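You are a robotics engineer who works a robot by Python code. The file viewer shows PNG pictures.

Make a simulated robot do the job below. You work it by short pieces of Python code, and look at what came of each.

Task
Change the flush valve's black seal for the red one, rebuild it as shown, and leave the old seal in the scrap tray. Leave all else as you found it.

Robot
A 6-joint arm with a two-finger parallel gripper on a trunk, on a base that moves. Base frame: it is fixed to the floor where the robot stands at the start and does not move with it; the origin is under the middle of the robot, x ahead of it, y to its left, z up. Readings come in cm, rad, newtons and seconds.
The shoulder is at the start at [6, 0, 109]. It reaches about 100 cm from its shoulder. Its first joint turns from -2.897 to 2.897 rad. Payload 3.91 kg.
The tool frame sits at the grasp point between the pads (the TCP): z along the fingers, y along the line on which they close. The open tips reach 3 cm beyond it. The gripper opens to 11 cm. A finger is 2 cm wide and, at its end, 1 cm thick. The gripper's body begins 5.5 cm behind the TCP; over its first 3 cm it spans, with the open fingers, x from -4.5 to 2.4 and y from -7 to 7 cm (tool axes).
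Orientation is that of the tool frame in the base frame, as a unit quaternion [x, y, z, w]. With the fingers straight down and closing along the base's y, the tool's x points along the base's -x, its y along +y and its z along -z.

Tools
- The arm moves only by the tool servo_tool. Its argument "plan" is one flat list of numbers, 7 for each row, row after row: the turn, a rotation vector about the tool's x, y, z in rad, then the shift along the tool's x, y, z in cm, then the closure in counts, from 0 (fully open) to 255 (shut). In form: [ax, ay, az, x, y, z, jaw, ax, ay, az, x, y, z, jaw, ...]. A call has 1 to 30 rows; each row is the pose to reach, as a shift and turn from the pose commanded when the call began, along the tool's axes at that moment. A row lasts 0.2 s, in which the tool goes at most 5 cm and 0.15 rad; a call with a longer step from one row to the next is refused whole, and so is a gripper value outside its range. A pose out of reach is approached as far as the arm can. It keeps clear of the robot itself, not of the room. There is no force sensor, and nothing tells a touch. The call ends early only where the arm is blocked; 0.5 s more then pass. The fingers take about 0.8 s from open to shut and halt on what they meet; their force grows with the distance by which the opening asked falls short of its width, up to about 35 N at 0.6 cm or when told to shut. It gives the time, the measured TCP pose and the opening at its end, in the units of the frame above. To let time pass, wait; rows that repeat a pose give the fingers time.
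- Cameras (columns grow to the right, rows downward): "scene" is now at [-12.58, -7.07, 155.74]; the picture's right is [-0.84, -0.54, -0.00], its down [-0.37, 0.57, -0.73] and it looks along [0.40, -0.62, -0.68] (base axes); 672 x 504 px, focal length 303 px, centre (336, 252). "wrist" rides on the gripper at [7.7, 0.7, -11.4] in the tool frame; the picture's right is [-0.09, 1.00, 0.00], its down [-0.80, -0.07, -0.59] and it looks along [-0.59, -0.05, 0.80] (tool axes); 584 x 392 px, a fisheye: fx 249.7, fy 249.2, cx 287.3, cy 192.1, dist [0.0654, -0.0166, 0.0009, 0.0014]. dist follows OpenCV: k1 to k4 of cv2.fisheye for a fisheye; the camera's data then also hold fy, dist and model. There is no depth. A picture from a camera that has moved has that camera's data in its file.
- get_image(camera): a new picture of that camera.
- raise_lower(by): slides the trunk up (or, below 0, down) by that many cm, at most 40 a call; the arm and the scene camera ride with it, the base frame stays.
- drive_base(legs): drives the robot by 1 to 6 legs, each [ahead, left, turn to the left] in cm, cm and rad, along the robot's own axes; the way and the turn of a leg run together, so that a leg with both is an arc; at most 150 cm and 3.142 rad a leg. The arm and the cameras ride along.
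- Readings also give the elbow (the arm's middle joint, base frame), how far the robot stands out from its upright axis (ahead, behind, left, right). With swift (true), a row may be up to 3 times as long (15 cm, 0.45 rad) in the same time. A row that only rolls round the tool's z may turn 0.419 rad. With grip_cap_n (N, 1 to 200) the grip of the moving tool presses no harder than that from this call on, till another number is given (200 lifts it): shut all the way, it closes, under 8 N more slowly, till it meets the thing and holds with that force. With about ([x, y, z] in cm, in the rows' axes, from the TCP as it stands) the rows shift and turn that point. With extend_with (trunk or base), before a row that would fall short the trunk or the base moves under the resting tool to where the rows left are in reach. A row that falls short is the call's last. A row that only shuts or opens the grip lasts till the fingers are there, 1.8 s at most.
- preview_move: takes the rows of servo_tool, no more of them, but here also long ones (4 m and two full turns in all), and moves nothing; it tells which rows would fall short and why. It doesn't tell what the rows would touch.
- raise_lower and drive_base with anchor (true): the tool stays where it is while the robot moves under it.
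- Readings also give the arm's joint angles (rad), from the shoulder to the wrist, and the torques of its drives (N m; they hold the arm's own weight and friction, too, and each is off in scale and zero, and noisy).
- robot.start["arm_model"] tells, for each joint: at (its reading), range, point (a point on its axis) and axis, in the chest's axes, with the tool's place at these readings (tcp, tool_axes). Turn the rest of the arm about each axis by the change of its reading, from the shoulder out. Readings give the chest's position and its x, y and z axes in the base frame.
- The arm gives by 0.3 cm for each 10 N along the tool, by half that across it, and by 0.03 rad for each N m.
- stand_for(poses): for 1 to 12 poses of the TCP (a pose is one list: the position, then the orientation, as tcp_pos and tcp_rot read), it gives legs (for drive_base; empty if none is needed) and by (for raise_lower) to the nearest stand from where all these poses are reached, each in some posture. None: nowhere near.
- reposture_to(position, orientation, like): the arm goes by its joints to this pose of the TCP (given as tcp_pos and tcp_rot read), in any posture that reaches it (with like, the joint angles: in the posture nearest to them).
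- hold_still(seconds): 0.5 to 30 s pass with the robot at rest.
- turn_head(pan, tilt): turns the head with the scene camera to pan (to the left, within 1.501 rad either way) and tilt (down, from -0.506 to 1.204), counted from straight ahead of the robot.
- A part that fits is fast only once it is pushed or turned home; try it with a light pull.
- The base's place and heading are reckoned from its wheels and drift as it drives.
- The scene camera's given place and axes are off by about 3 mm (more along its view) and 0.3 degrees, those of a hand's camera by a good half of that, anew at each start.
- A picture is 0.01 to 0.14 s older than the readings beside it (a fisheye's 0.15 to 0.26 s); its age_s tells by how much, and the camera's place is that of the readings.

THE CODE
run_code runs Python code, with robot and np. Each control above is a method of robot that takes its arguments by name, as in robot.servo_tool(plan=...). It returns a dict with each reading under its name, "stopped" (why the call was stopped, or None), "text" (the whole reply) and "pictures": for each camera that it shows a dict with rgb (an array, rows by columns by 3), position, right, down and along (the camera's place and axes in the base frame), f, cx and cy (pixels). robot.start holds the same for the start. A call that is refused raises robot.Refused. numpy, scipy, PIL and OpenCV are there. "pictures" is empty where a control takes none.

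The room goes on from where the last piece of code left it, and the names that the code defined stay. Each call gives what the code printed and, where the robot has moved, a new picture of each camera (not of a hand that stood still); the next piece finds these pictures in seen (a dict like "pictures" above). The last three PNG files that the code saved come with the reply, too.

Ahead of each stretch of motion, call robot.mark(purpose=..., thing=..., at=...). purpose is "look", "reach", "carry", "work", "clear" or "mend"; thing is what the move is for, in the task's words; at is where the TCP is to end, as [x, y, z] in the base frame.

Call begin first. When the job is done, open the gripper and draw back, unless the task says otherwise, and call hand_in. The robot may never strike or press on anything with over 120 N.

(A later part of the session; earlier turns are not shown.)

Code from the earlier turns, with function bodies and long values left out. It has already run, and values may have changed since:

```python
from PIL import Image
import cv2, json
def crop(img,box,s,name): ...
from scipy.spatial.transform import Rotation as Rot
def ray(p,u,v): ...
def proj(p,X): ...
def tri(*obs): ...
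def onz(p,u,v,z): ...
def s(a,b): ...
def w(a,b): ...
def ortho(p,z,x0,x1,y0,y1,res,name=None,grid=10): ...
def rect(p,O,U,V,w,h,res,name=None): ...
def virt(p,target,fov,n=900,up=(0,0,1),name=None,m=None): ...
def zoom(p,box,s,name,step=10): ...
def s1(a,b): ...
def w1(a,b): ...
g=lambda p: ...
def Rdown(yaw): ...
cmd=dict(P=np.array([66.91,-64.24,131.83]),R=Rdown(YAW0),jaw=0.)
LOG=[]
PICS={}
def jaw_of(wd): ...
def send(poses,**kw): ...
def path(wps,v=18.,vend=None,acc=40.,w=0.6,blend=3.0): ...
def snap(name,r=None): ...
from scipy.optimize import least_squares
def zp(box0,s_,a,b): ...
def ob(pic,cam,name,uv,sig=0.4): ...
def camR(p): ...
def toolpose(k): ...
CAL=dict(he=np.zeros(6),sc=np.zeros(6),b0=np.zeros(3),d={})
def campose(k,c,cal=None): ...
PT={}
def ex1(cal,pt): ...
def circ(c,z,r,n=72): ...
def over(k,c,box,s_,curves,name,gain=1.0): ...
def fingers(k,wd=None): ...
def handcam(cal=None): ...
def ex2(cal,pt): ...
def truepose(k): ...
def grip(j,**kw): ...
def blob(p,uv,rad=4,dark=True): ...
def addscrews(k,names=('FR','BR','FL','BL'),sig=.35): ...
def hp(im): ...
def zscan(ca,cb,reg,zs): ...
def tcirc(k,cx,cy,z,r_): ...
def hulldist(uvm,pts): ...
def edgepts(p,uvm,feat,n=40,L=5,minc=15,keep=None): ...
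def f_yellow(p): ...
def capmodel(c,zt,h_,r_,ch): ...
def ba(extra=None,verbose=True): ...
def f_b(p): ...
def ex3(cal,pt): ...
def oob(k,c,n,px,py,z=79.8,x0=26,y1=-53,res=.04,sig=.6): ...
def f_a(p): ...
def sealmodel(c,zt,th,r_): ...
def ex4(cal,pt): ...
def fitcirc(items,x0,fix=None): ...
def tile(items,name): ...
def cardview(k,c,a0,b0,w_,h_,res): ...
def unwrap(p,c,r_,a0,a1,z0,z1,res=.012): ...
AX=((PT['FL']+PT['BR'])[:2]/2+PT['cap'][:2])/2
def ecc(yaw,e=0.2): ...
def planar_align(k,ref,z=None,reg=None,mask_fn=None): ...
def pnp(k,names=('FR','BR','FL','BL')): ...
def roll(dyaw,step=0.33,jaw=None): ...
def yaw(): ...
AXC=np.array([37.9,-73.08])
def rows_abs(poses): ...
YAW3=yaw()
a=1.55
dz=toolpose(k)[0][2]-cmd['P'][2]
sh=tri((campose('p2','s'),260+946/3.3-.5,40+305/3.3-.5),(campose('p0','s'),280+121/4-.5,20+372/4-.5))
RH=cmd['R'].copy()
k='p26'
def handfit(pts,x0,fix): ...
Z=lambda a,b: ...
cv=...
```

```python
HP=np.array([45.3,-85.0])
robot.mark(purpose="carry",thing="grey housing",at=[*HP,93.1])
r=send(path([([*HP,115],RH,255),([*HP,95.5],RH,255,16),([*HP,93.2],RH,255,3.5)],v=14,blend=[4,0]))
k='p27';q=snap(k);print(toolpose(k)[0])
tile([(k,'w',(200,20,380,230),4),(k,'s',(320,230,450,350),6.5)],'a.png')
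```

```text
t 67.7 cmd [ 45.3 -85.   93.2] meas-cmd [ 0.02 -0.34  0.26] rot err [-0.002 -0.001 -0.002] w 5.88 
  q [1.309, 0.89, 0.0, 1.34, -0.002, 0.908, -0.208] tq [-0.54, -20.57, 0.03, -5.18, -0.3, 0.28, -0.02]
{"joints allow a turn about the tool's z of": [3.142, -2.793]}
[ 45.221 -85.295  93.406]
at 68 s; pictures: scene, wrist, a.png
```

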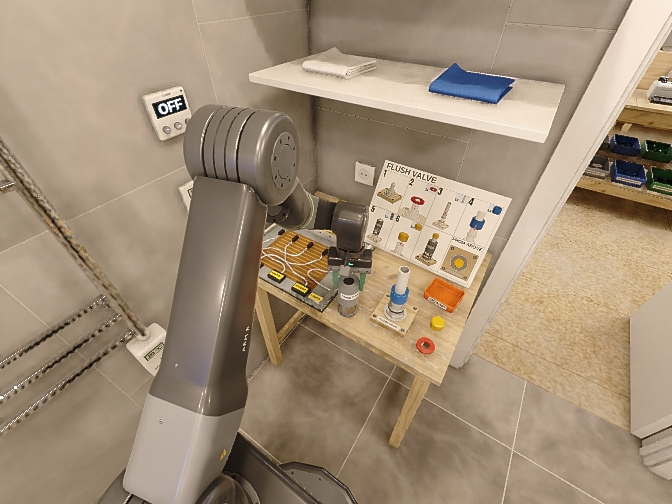

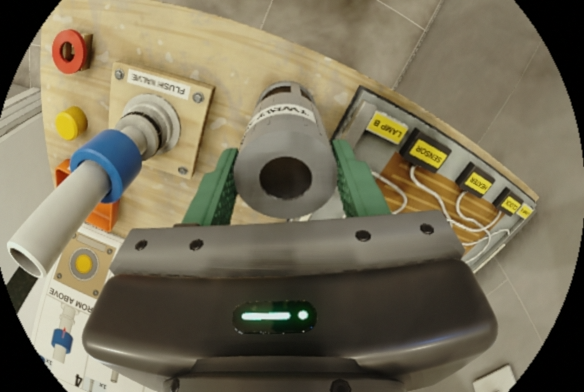

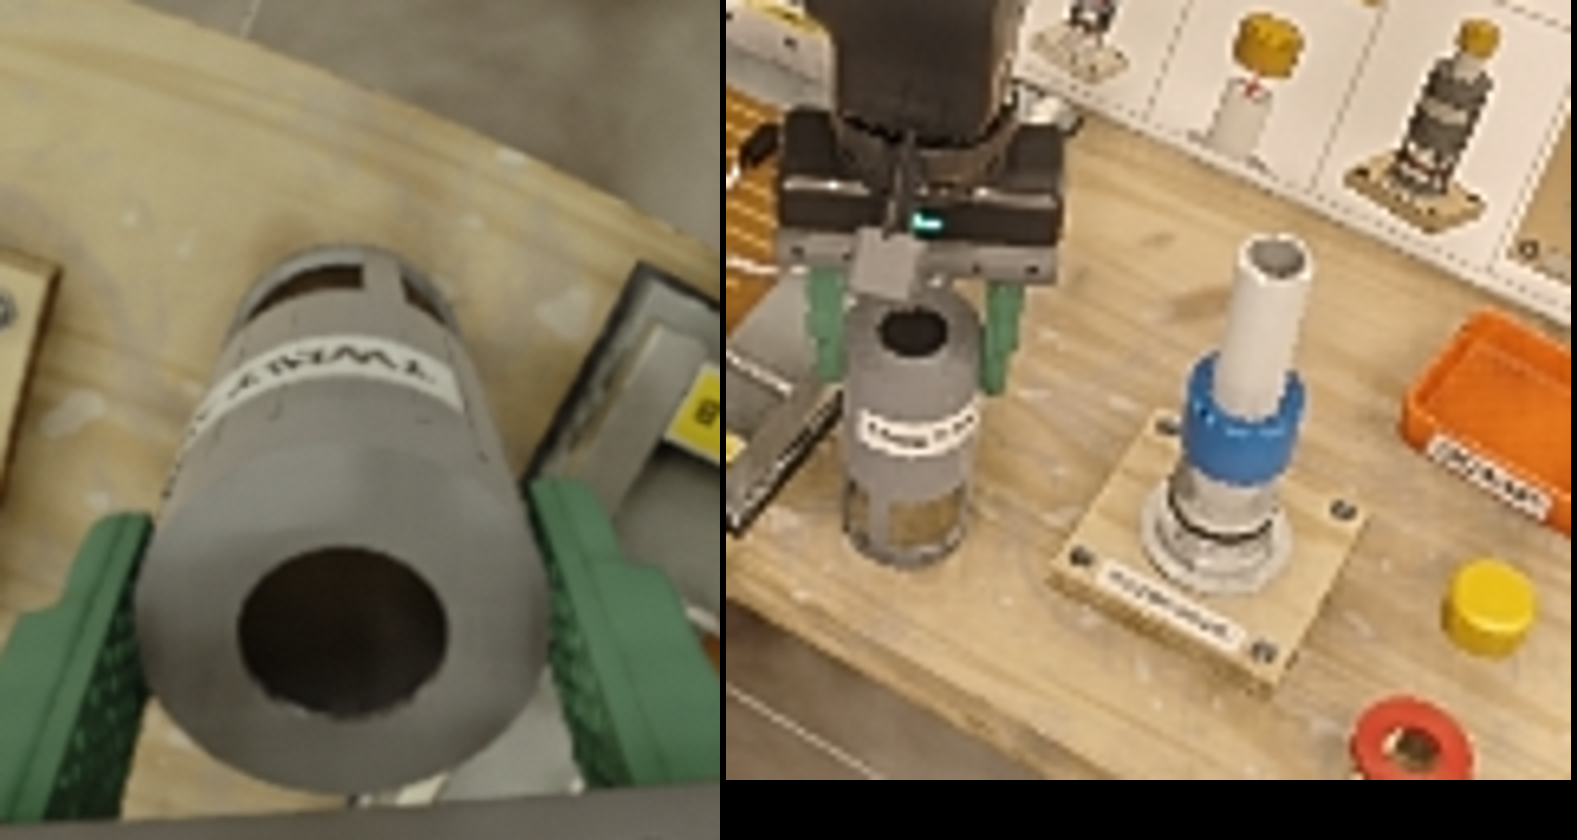

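```python
free=[l[1] for l in LOG[:3]]+[PICS[k]['r'] for k in ('p1','p6','p7','p9','p10','p11','p14','p19','p23','p26')]
def gfeat(r):
    q=r['joint angles'];return [np.sin(q[1]),np.sin(q[1]+q[3]),1]
Gc=np.linalg.lstsq(np.array([gfeat(x) for x in free]),np.array([x['joint torques'][1] for x in free]),rcond=None)[0]
def fz(r):
    return float((r['joint torques'][1]-np.dot(gfeat(r),Gc))/(np.hypot(r['tcp_pos'][0]-99.3,r['tcp_pos'][1]+69.6)/100))
print([round(fz(x),1) for x in free],'now',fz(r))
addscrews('p27',('FR','FL','BL'));ba(ex4,False)
AX=((PT['FL']+PT['BR'])[:2]/2+PT['cap'][:2])/2;print('AX',AX,PT['sealdim'],PT['seal'])
v_=virt(campose('p27','w'),(*AX,88),0.75,900,name=None,m=1100)
im=v_['rgb'].copy()
o=v_['position'];dirn=(o[:2]-AX)/np.linalg.norm(o[:2]-AX)
for z in np.arange(82,95,1.):
    u,v=proj(v_,[*(AX+dirn*2.3),z])[0];cv2.circle(im,(int(u),int(v)),2,(255,0,0),-1);cv2.putText(im,'%g'%z,(int(u)+5,int(v)),0,.4,(255,0,0),1)
Image.fromarray(im).save('a.png')
```

```text
[0.5, 0.9, 0.7, -0.3, 0.2, -0.5, -0.1, 0.0, 0.6, -0.5, -0.3, 0.0, -1.4] now 6.540752221370569
p27 FR [118.867  73.201] [0.057 0.761]
p27 FL [198.067  97.253] [-0.399  0.064]
p27 BL [182.829 170.323] [-0.324  0.31 ]
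AX [ 37.855 -73.338] [ 0.611  2.384 79.968] [ 41.798 -61.251  82.205]
at 68 s; pictures: a.png
```

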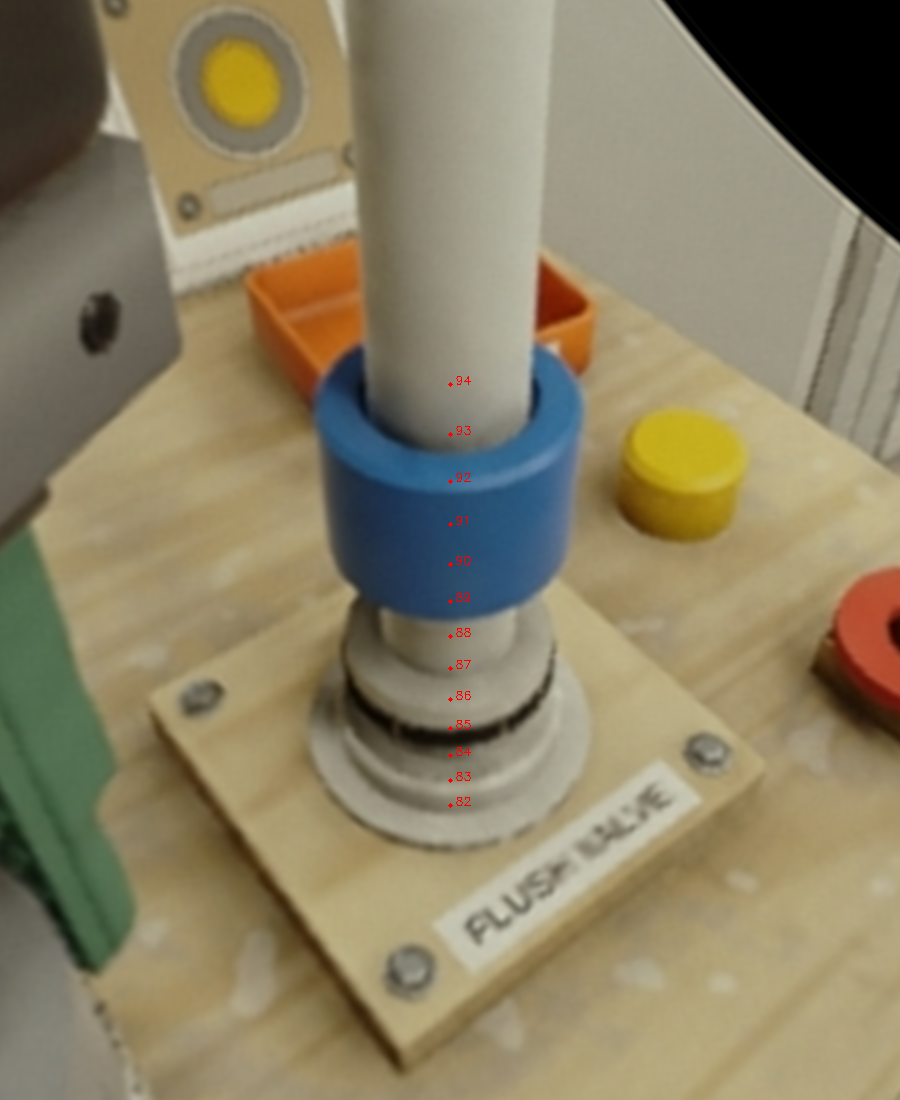

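```python
robot.mark(purpose="clear",thing="grey housing",at=[*HP,98])
r=send([(np.r_[HP,93.28],RH,jaw_of(7.4))]*3)
q=snap('p28')
ZT=97.6
robot.mark(purpose="reach",thing="white tube with the blue float",at=[*AXC,ZT])
r=send(path([([*HP,97.5],RH,jaw_of(7.4),10),([*HP,106],RH,jaw_of(6)),([*AXC,106],RH,jaw_of(5)),([*AXC,101.5],RH,jaw_of(4.6),10),([*AXC,ZT],RH,jaw_of(4.6),8)],v=17,blend=[0,3,2,0]))
k='p29';q=snap(k);print(toolpose(k)[0])
tile([(k,'w',(200,20,380,230),4),(k,'s',(320,230,450,350),6.5)],'a.png')
```

```text
t 69.5 cmd [ 45.3  -85.    93.28] meas-cmd [ 0.   -0.37  0.14] rot err [-0.001 -0.003 -0.002] w 7.38 
  q [1.309, 0.89, 0.0, 1.34, 0.0, 0.909, -0.209] tq [-0.36, -23.8, 0.02, -6.68, -0.78, 0.12, -0.02]
{"joints allow a turn about the tool's z of": [3.142, -2.793]}
t 73.0 cmd [ 37.9  -73.08  97.6 ] meas-cmd [ 0.13 -0.01 -0.03] rot err [-0.001 -0.003  0.002] w 4.67 
  q [1.543, 0.918, 0.0, 1.127, 0.002, 1.094, -0.445] tq [-0.5, -25.51, 0.0, -7.24, -0.83, 0.03, 0.02]
{"joints allow a turn about the tool's z of": [3.316, -2.443]}
[ 37.955 -73.154  97.631]
at 73 s; pictures: scene, wrist, a.png
```

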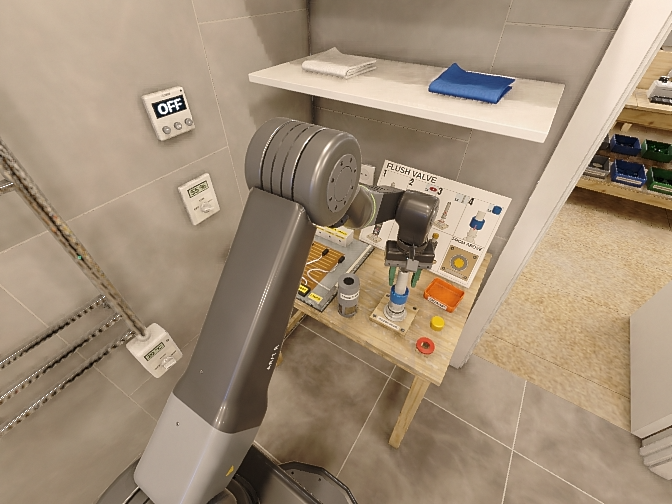

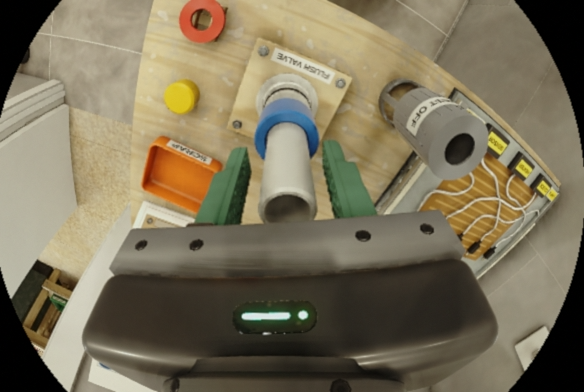

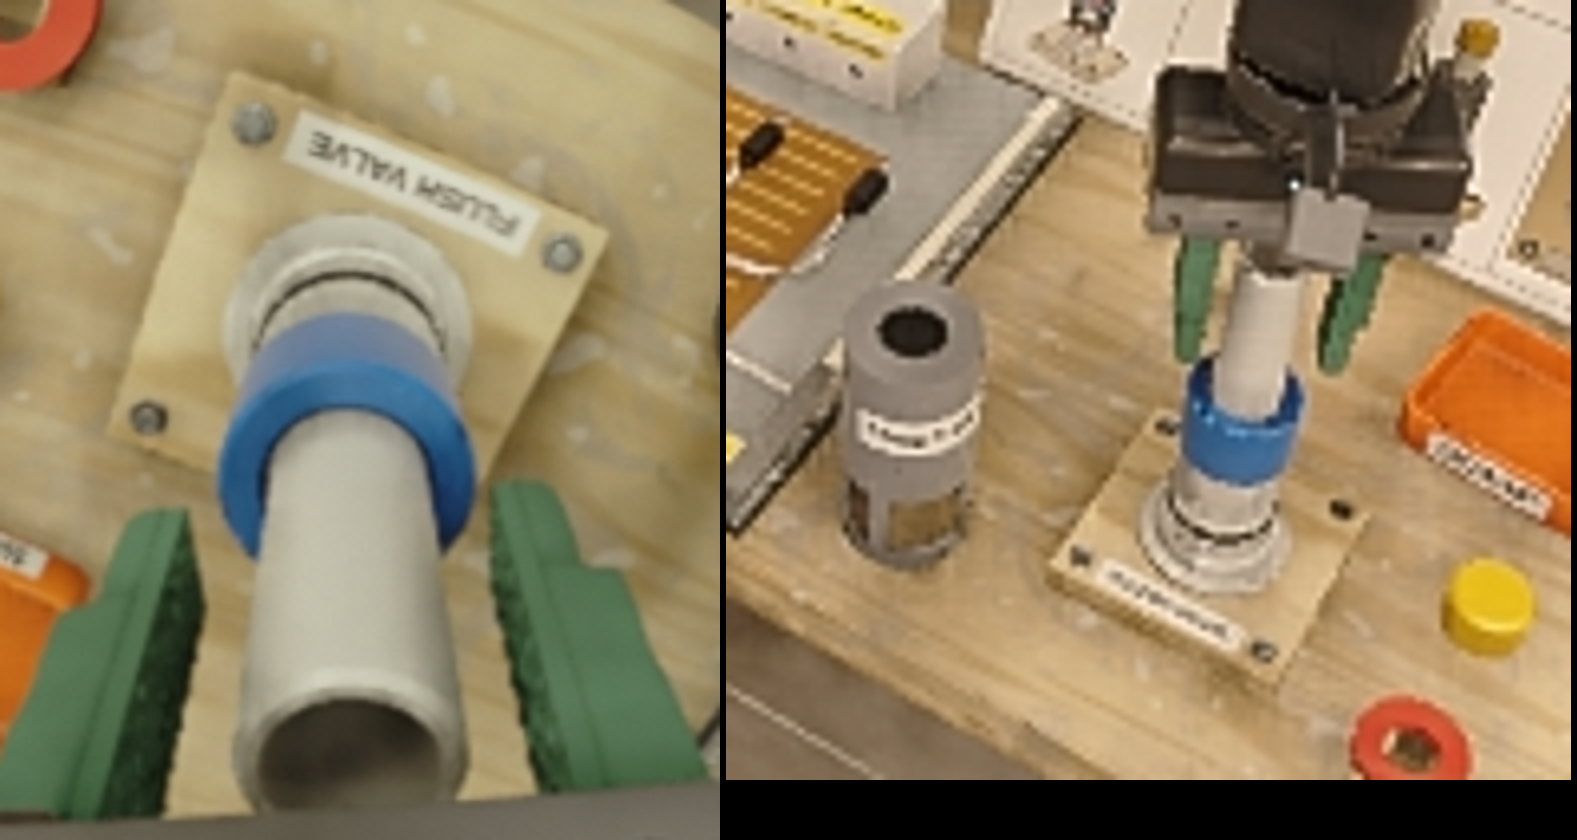

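```python
r=grip(255);q=snap('p30');print(fz(r))
robot.mark(purpose="work",thing="white tube with the blue float",at=[*AXC,ZT+7.2])
r=send(path([([*AXC,ZT+0.9],RH,255)],v=3));print(fz(r));q=snap('p31')
if fz(r)>-5:
    r=send(path([([*AXC,ZT+7.2],RH,255)],v=7));print(fz(r))
k='p32';q=snap(k)
tile([(k,'w',(200,20,380,230),4),(k,'s',(360,230,450,350),7)],'a.png')
```

```text
t 74.1 cmd [ 37.9  -73.08  97.6 ] meas-cmd [ 0.12 -0.01 -0.04] rot err [-0.003 -0.005  0.002] w 2.83 
  q [1.543, 0.92, 0.0, 1.124, 0.002, 1.1, -0.445] tq [-0.62, -23.45, 0.16, -7.18, -0.83, -0.11, 0.03]
{"joints allow a turn about the tool's z of": [3.316, -2.443]}
3.0513789790097245
t 74.9 cmd [ 37.9  -73.08  98.5 ] meas-cmd [ 0.08 -0.12 -0.04] rot err [ 0.001 -0.004  0.002] w 2.83 
  q [1.541, 0.908, 0.0, 1.119, 0.0, 1.117, -0.443] tq [0.12, -24.98, -0.03, -8.16, -0.76, -0.02, -0.01]
{"joints allow a turn about the tool's z of": [3.316, -2.443]}
0.3338628576607393
t 76.5 cmd [ 37.9  -73.08 104.8 ] meas-cmd [0.13 0.02 0.11] rot err [-0.004 -0.001  0.002] w 2.83 
  q [1.545, 0.829, 0.0, 1.065, 0.003, 1.246, -0.447] tq [-0.15, -25.14, -0.54, -8.0, -1.04, -0.02, 0.0]
{"joints allow a turn about the tool's z of": [3.316, -2.443]}
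-1.5160074439047695
at 77 s; pictures: scene, wrist, a.png
```

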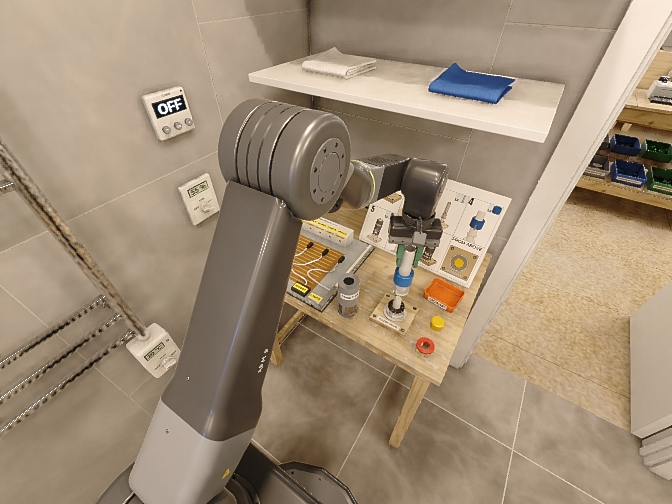

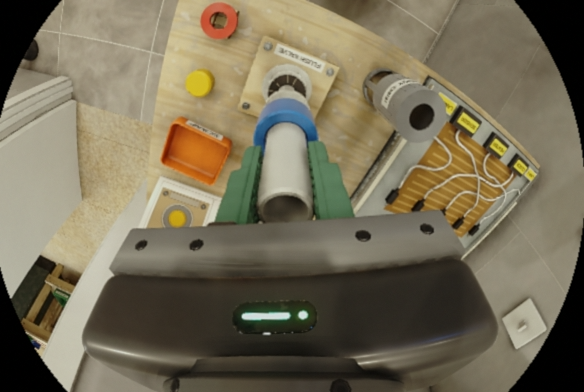

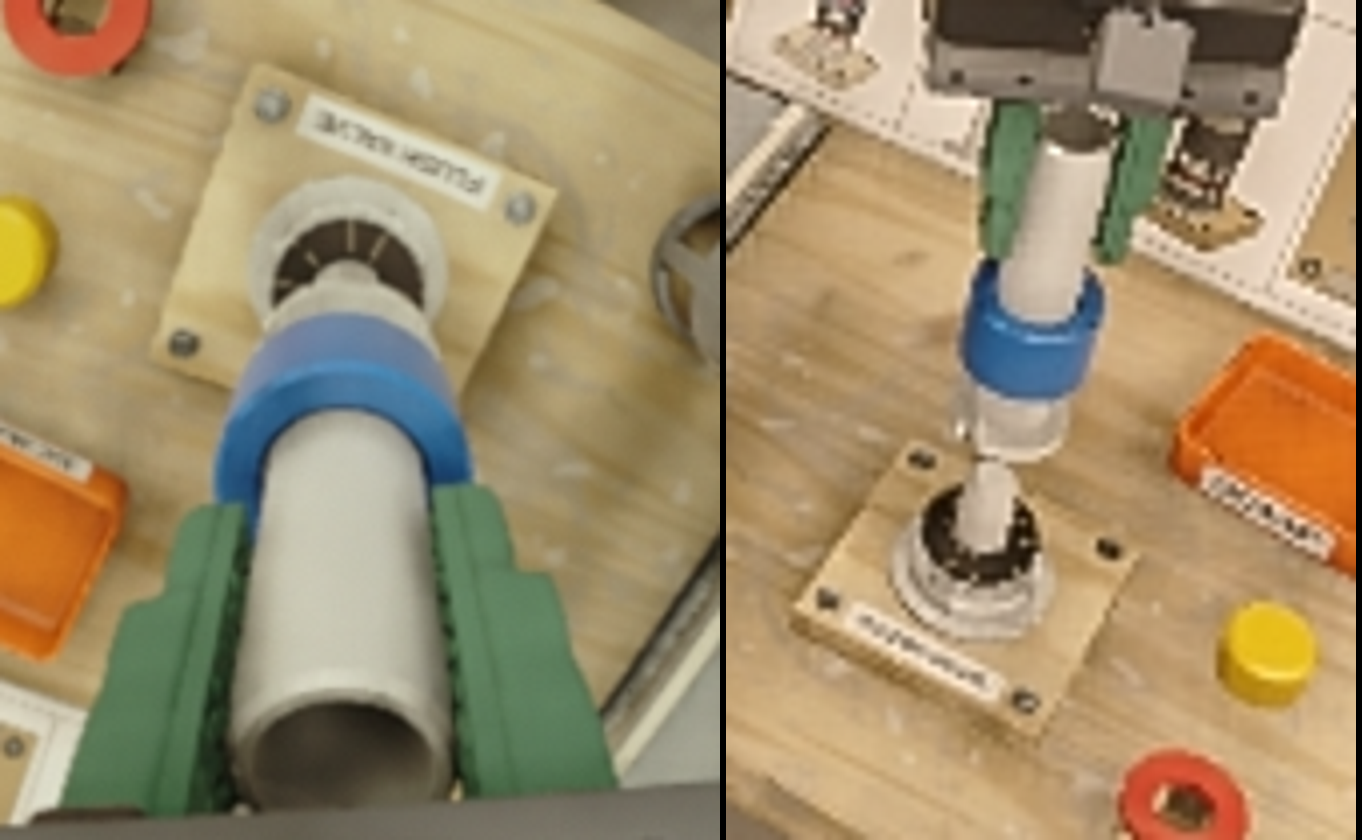

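```python
TP=np.array([34.2,-85.6])
robot.mark(purpose="carry",thing="white tube with the blue float",at=[*TP,92.5])
r=send(path([([*TP,104.8],RH,255),([*TP,94.3],RH,255,14),([*TP,92.6],RH,255,3)],v=13,blend=[4,0]));print(fz(r))
k='p33';q=snap(k);print(toolpose(k)[0])
tile([(k,'w',(100,20,380,230),3.4),(k,'s',(320,230,450,350),5)],'a.png')
```

```text
t 79.4 cmd [ 34.2 -85.6  92.6] meas-cmd [-0.02 -0.15 -0.04] rot err [-0.004 -0.001  0.002] w 2.83 
  q [1.368, 1.1, 0.0, 0.908, 0.003, 1.134, -0.271] tq [-0.1, -28.8, 0.14, -7.57, -0.97, -0.04, 0.03]
{"joints allow a turn about the tool's z of": [3.142, -2.618]}
-1.4521675667464384
[ 34.109 -85.725  92.554]
at 79 s; pictures: scene, wrist, a.png
```

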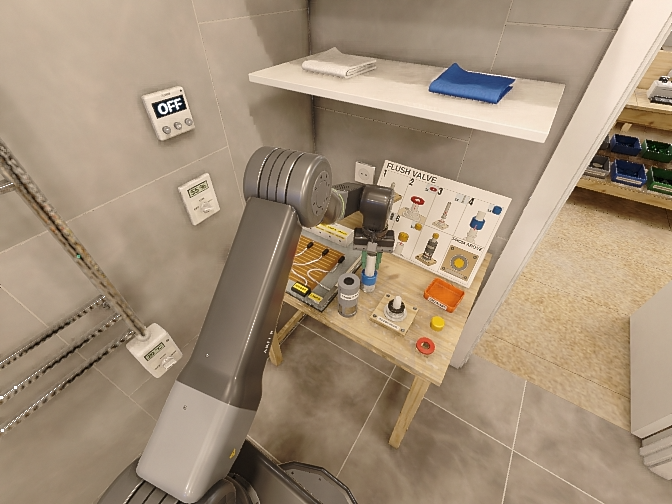

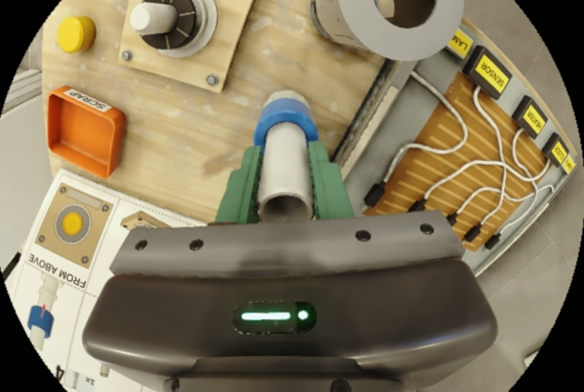

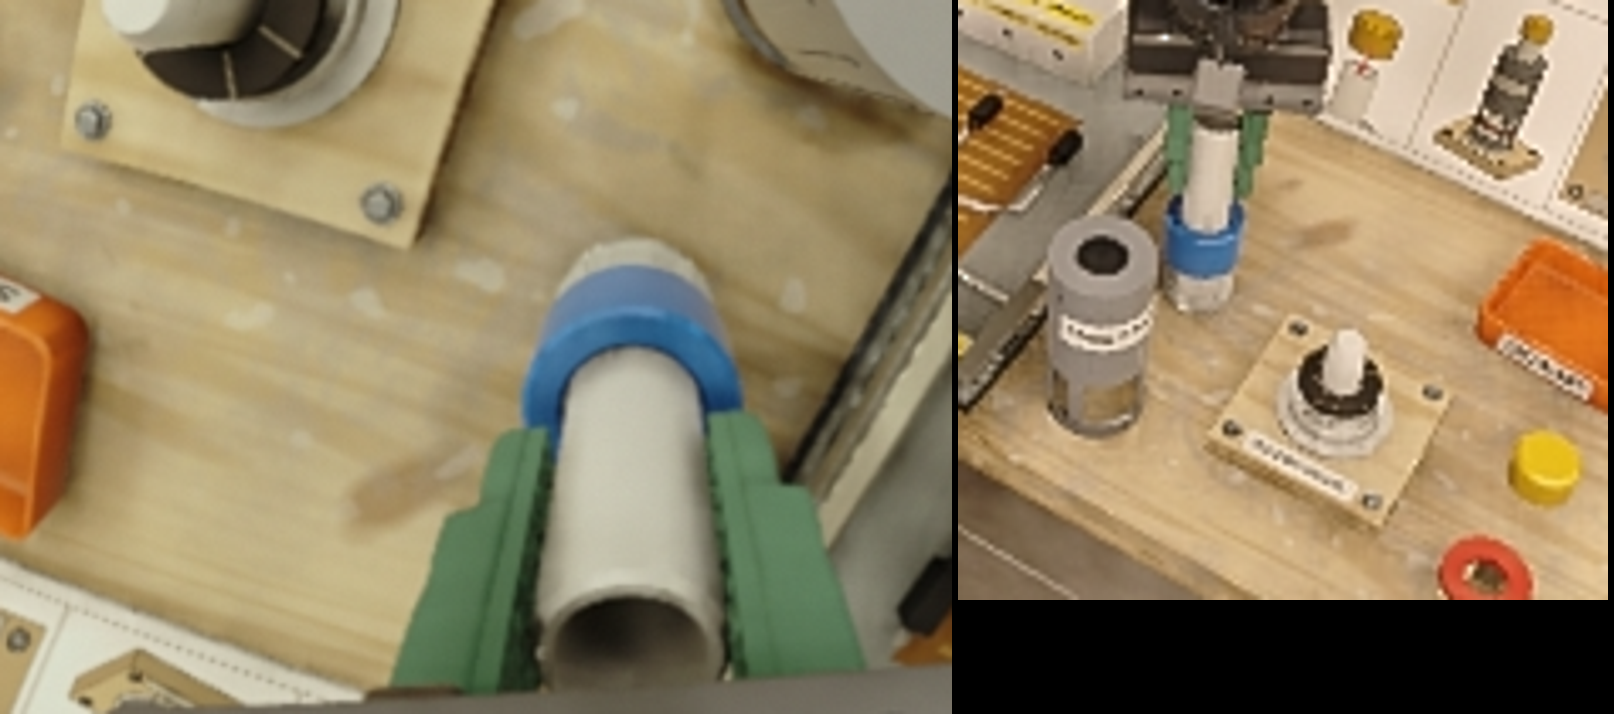

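```python
for i in range(3):
    r=send([(cmd['P']-[0,0,.12],RH,255),(cmd['P']-[0,0,.24],RH,255)]);print(fz(r))
    if fz(r)>1.2: break
k='p34';q=snap(k);print(toolpose(k)[0])
```

```text
t 80.0 cmd [ 34.2  -85.6   92.36] meas-cmd [-0.01 -0.18  0.19] rot err [-0.001  0.002  0.002] w 2.83 
  q [1.367, 1.1, 0.0, 0.909, 0.0, 1.131, -0.269] tq [-0.11, -26.03, 0.04, -6.91, -0.61, -0.04, -0.07]
{"joints allow a turn about the tool's z of": [3.142, -2.618]}
2.6726836147740425
[ 34.183 -85.777  92.528]
at 80 s; pictures: scene, wrist
```

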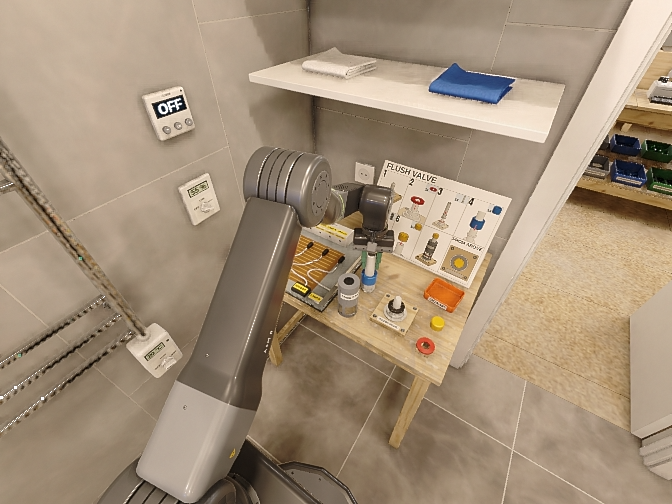

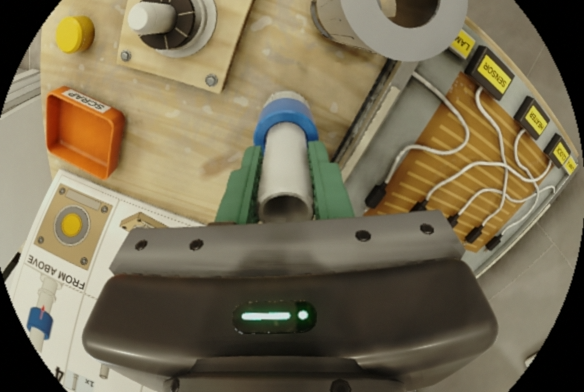

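```python
robot.mark(purpose="clear",thing="white tube with the blue float",at=[*TP,99.5])
r=send([(np.r_[TP,92.45],RH,jaw_of(w_)) for w_ in (2.9,3.5,4.2,4.8)])
q=snap('p35')
robot.mark(purpose="reach",thing="black seal",at=[*AXC,87.1])
r=send(path([([*TP,100.5],RH,jaw_of(4.8),11),([*AXC,100.5],RH,jaw_of(6.4)),([*AXC,92],RH,jaw_of(6.4),12)],v=16,blend=[2,4]))
k='p36';q=snap(k);print(toolpose(k)[0])
tile([(k,'w',(215,40,365,200),6),(k,'s',(330,240,450,350),5)],'a.png')
```

```text
t 81.5 cmd [ 34.2  -85.6   92.45] meas-cmd [ 0.01 -0.09  0.08] rot err [-0.002 -0.001  0.002] w 4.79 
  q [1.367, 1.1, 0.0, 0.909, 0.0, 1.131, -0.269] tq [-0.45, -27.44, -0.14, -7.62, -0.77, 0.11, -0.05]
{"joints allow a turn about the tool's z of": [3.142, -2.618]}
t 84.7 cmd [ 37.9  -73.08  92.  ] meas-cmd [ 0.2  -0.07 -0.01] rot err [0.001 0.003 0.002] w 6.4 
  q [1.541, 0.997, 0.0, 1.157, -0.002, 0.984, -0.442] tq [-0.6, -26.11, 0.08, -6.75, -0.84, 0.02, -0.02]
{"joints allow a turn about the tool's z of": [3.316, -2.443]}
[ 38.103 -73.159  91.931]
at 85 s; pictures: scene, wrist, a.png
```

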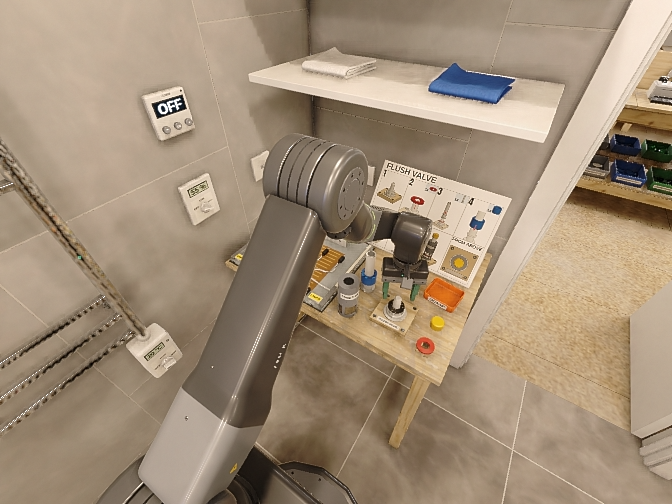

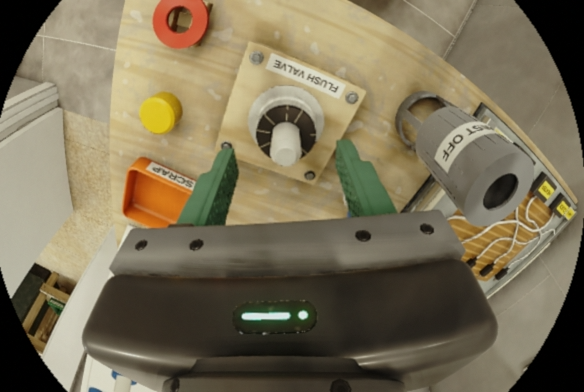

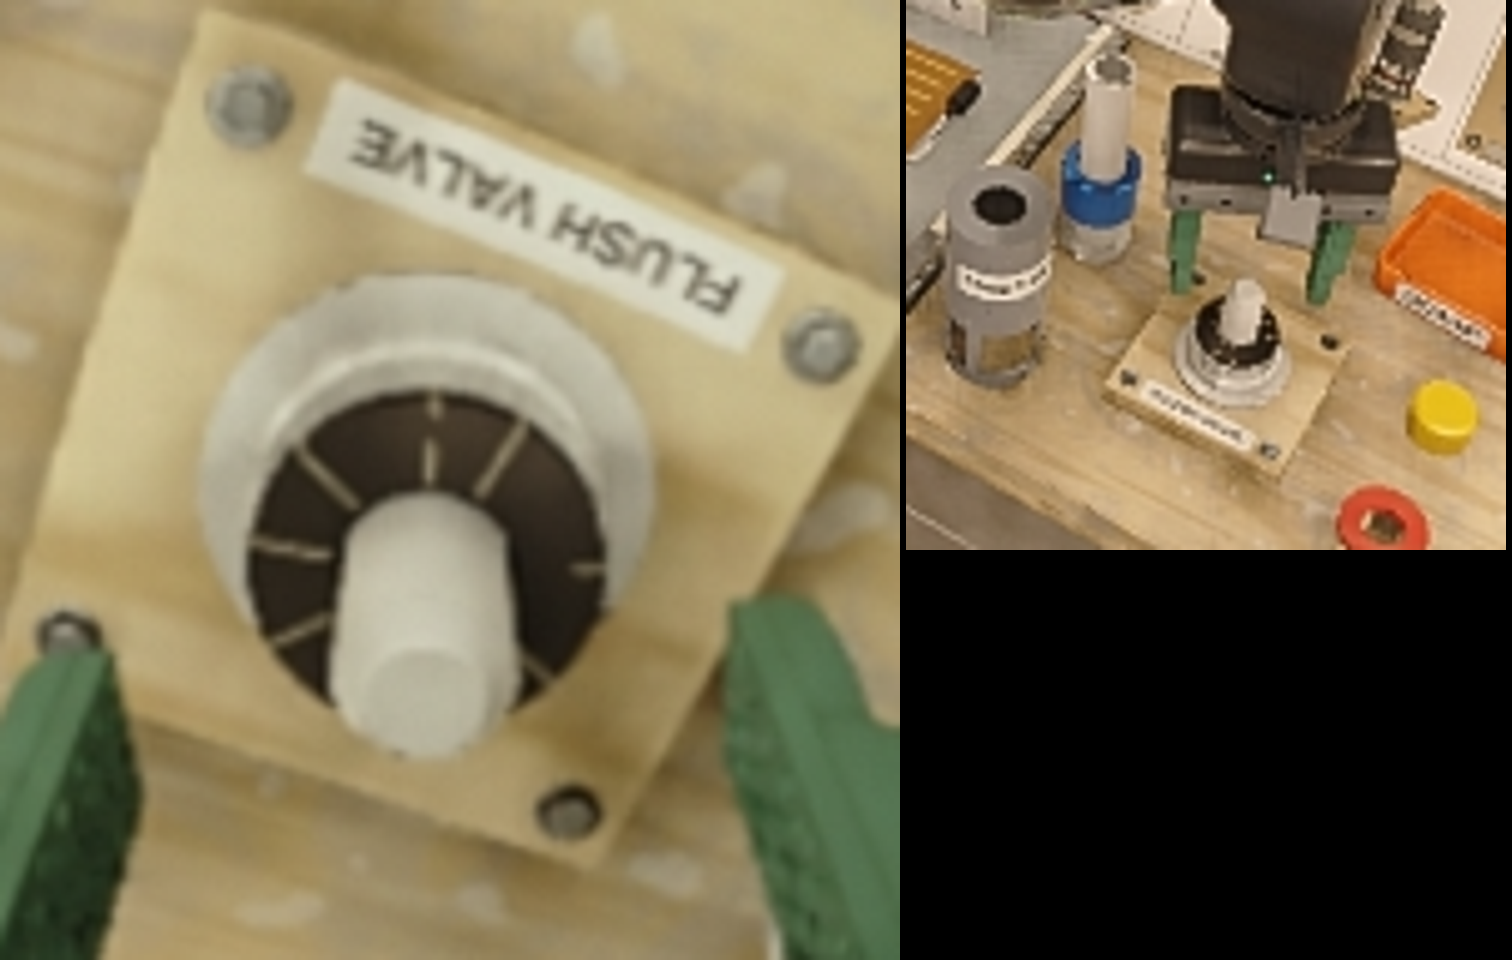

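```python
addscrews('p33',('BR','BL'));addscrews('p36',('FR','FL'));addscrews('p29',('FR','FL','BR'))
ob('p36','w','BL',zp((215,40),6,569,812),.4)
ba(ex4,False)
AXs=(PT['FL']+PT['BR']+PT['FR']+PT['BL'])[:2]/4;print('AX screws',AXs,'cap',PT['cap'],PT['sealdim'],PT['seal'],CAL['he'],PT['FR'])
AX=AXs
P,R=truepose('p36');print(P,P-cmd['P'],Rot.from_matrix(R@RH.T).as_rotvec())
p=campose('p36','w');lum=lambda p:cv2.cvtColor(p['rgb'],cv2.COLOR_RGB2GRAY).astype('f4')
E={}
for k,c in [('p36','w'),('p33','w'),('p34','s'),('p36','s')]:
    p=campose(k,c);uvm=proj(p,sealmodel(AX,85.05,.6,2.38));pm=proj(p,np.r_[circ(AX,85,1.2),circ(AX,89.5,1.2)])
    E[k,c]=edgepts(p,uvm,-lum(p),L=3,keep=lambda u:u[1]>3 and hulldist(pm,u[None])[0]>1.5,minc=40)
def res(x): return np.concatenate([hulldist(proj(campose(k,c),sealmodel(x[:2],x[2],.6,x[3])),e) for (k,c),e in E.items()])
s_=least_squares(res,np.r_[AX,85.05,2.38],loss='soft_l1',f_scale=.4);BS=s_.x;print('black seal',BS,s_.fun.std())
Z=lambda a,b:zp((215,40),6,a,b)
print('post top',fitcirc([('p36','w',[Z(425,648),Z(364,700),Z(487,698),Z(425,752)])],np.r_[AX,89.3,.65],np.r_[.1,.1,10,10]))
cv=[circ(BS,BS[2],BS[3]),circ(BS,BS[2]-.6,BS[3]),circ(AX,89.3,.65),circ(AX,88.7,1.05),circ(AX,83.2,2.6),circ(AX,82.3,3.35)]
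over('p36','w',(240,75,335,175),9,cv,'a.png');over('p27','w',(110,80,195,170),10,cv,'b.png');
```

```text
p33 BR [125.112  54.112] [1.656 0.893]
p33 BL [211.324  79.798] [ 0.379 -0.156]
p36 FR [257.232  57.223] [-1.428  0.219]
p36 FL [352.003  98.217] [-0.955 -0.998]
p29 FR [263.387  50.248] [-0.503  0.347]
p29 FL [340.016  83.181] [-0.237 -0.378]
p29 BR [237.097 123.413] [-0.288  0.601]
AX screws [ 37.837 -73.33 ] cap [ 37.864 -73.304 100.764] [ 0.608  2.385 79.955] [ 41.79  -61.215  82.194] [-0.029  0.046 -0.014 -0.001 -0.002 -0.003] [ 41.63  -68.396  81.857]
[ 38.112 -73.228  91.933] [ 0.212 -0.148 -0.067] [0.001 0.003 0.001]
black seal [ 37.803 -73.367  84.909   2.382] 0.2902262345374793
post top (array([ 37.852, -73.357,  88.524,   0.678]), np.float64(0.27))
at 85 s; pictures: a.png, b.png
```

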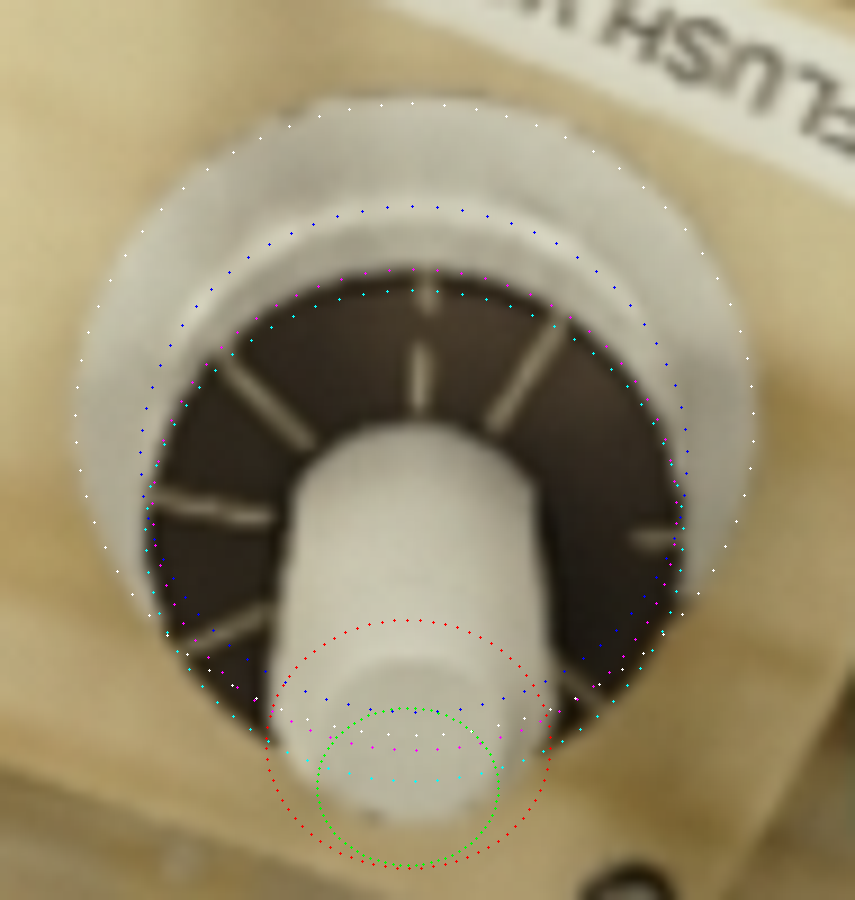

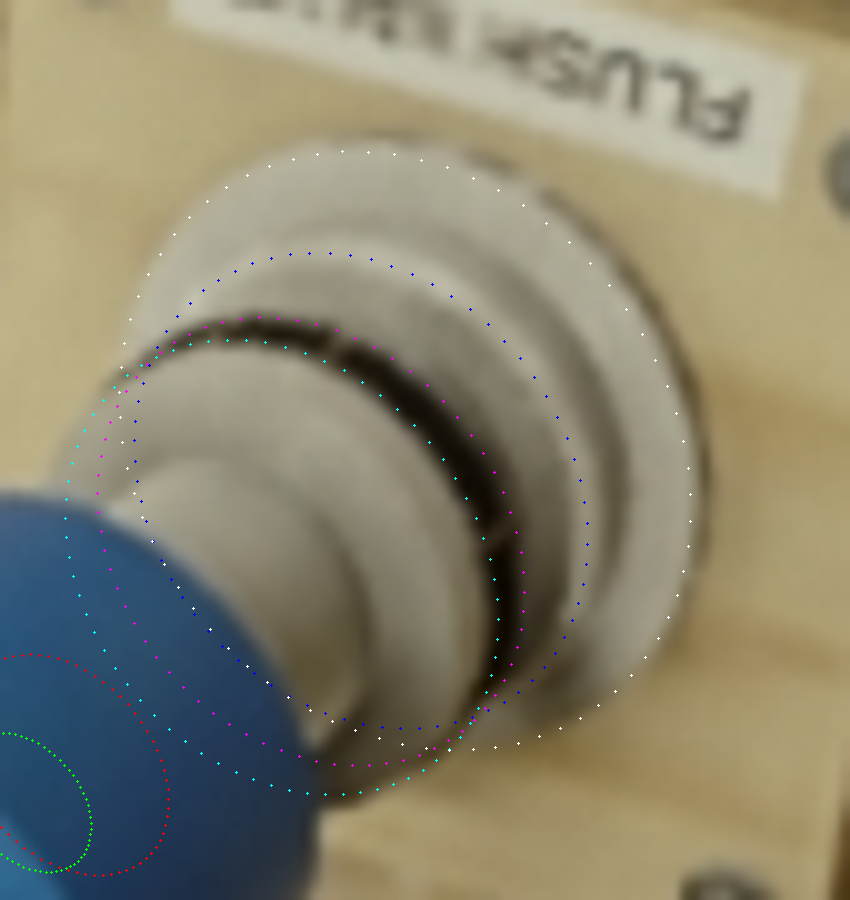

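```python
AXS=np.array([37.7,-73.19]);ZS=87.0
r=send(path([([*AXS,ZS],RH,jaw_of(6.0))],v=7))
q=snap('p37');print(toolpose('p37')[0])
r=grip(255);print(fz(r));q=snap('p38');print(toolpose('p38')[0])
robot.mark(purpose="work",thing="black seal",at=[*AXS,93])
r=send(path([([*AXS,ZS+0.8],RH,255)],v=3));print(fz(r));q=snap('p39')
tile([(k,'w',(225,80,355,215),3.8) for k in ('p37','p38','p39')],'a.png')
tile([(k,'s',(370,280,430,340),8) for k in ('p37','p38','p39')],'b.png')
```

```text
t 86.1 cmd [ 37.7  -73.19  87.  ] meas-cmd [ 0.22 -0.16 -0.07] rot err [-0.002 -0.001  0.004] w 6.07 
  q [1.541, 1.082, 0.0, 1.147, 0.0, 0.911, -0.443] tq [-0.39, -26.44, 0.1, -6.18, -0.75, -0.03, -0.03]
{"joints allow a turn about the tool's z of": [3.316, -2.443]}
[ 37.814 -73.348  86.975]
t 87.3 cmd [ 37.7  -73.19  87.  ] meas-cmd [ 0.22 -0.11 -0.09] rot err [-0.002 -0.007  0.004] w 4.62 
  q [1.541, 1.084, 0.0, 1.143, 0.002, 0.918, -0.445] tq [-0.86, -26.47, -0.16, -6.51, -0.8, -0.16, 0.02]
{"joints allow a turn about the tool's z of": [3.316, -2.443]}
0.7738258495475265
[ 37.843 -73.306  86.939]
t 88.0 cmd [ 37.7  -73.19  87.8 ] meas-cmd [ 0.22 -0.15 -0.2 ] rot err [-0.003 -0.005  0.004] w 4.62 
  q [1.541, 1.072, 0.0, 1.143, 0.002, 0.93, -0.445] tq [-0.61, -26.62, -0.09, -7.09, -0.88, -0.1, 0.06]
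{"joints allow a turn about the tool's z of": [3.316, -2.443]}
0.3697194422036328
at 88 s; pictures: scene, wrist, a.png, b.png
```

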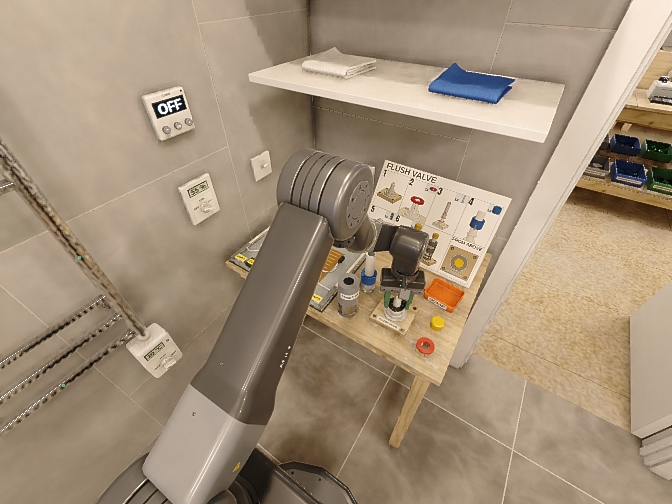

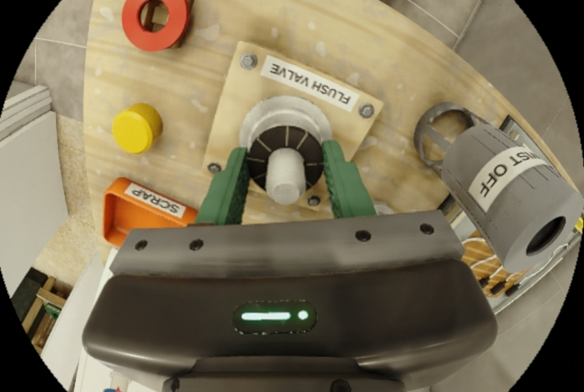

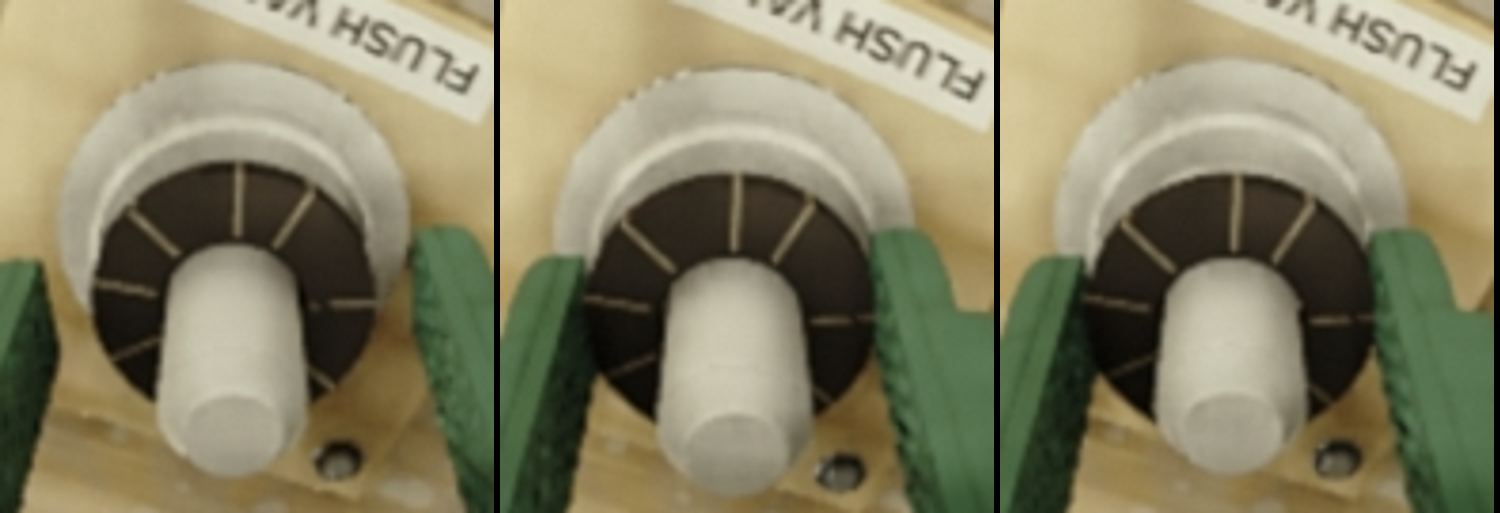

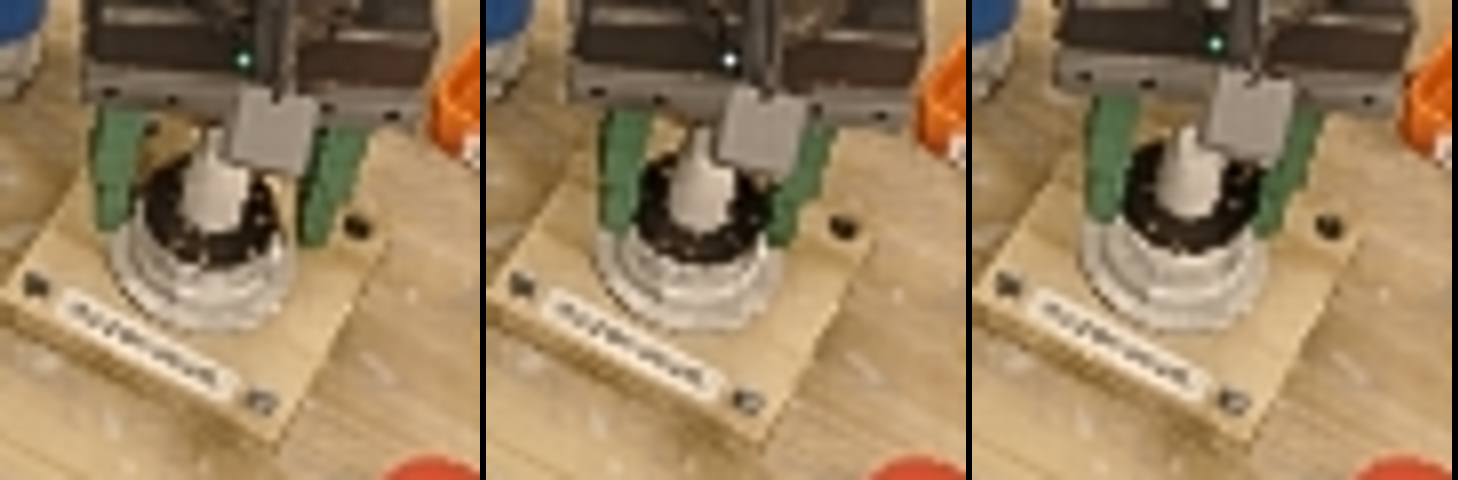

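```python
ims=[ortho(campose(k,c),82.5,13,31,-74,-57,0.045,grid=2) for k,c in [('p33','w'),('p11','w'),('p33','s')]]
Image.fromarray(np.hstack(ims)).save('a.png')
ims=[ortho(campose(k,c),81.6,36,48,-67,-55,0.03,grid=2) for k,c in [('p7','w'),('p38','w'),('p14','w')]]
Image.fromarray(np.hstack(ims)).save('b.png')
```

```text
at 88 s; pictures: a.png, b.png
```

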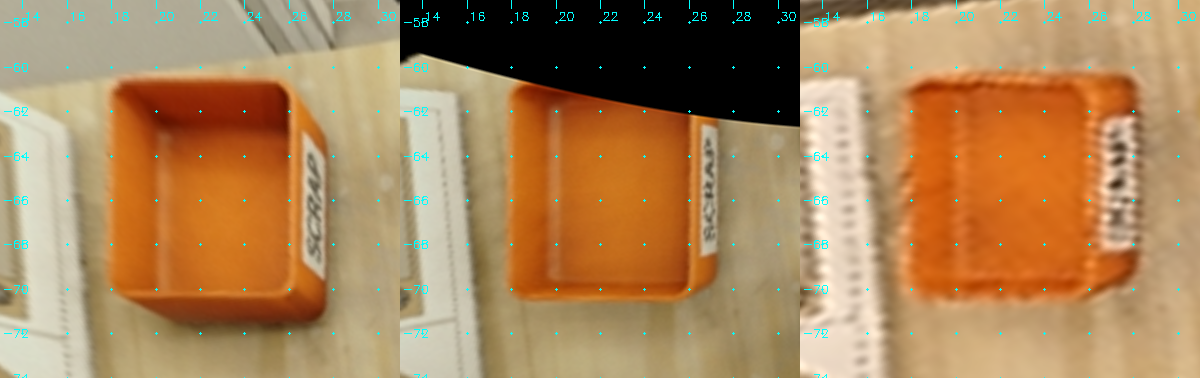

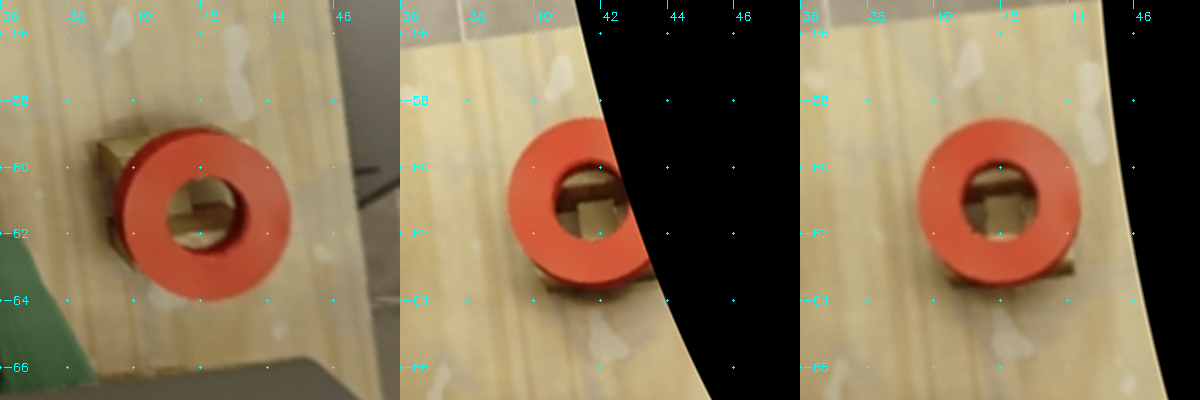

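```python
RT=Rdown(0.1);TR=np.array([21.95,-65.3])
pl=path([([*AXS,92.3],RH,255,8),([*AXS,95.5],RH,255,12),([*TR,93],RT,255),([*TR,85.5],RT,255,11),([*TR,83.4],RT,255,4)],v=16,blend=[0,2.5,3.5,0])
print(len(pl),robot.preview_move(plan=rows_abs(pl[-30:]))['text'])
robot.mark(purpose="carry",thing="black seal",at=[*TR,83.4])
r=send(pl);print(fz(r))
k='p40';q=snap(k);print(toolpose(k)[0])
tile([(k,'w',(170,50,410,230),4),(k,'s',(400,250,490,340),6)],'a.png')
```

```text
18 every row is in reach
t 92.6 cmd [ 21.95 -65.3   83.4 ] meas-cmd [-0.03 -0.08  0.01] rot err [-0.002 -0.002  0.   ] w 4.62 
  q [1.677, 1.522, 0.0, 0.248, 0.002, 1.372, -0.073] tq [-0.19, -32.46, 0.2, -8.65, -0.96, 0.0, 0.02]
{"joints allow a turn about the tool's z of": [2.967, -2.793]}
-1.8999448385825375
[ 21.911 -65.323  83.392]
at 93 s; pictures: scene, wrist, a.png
```

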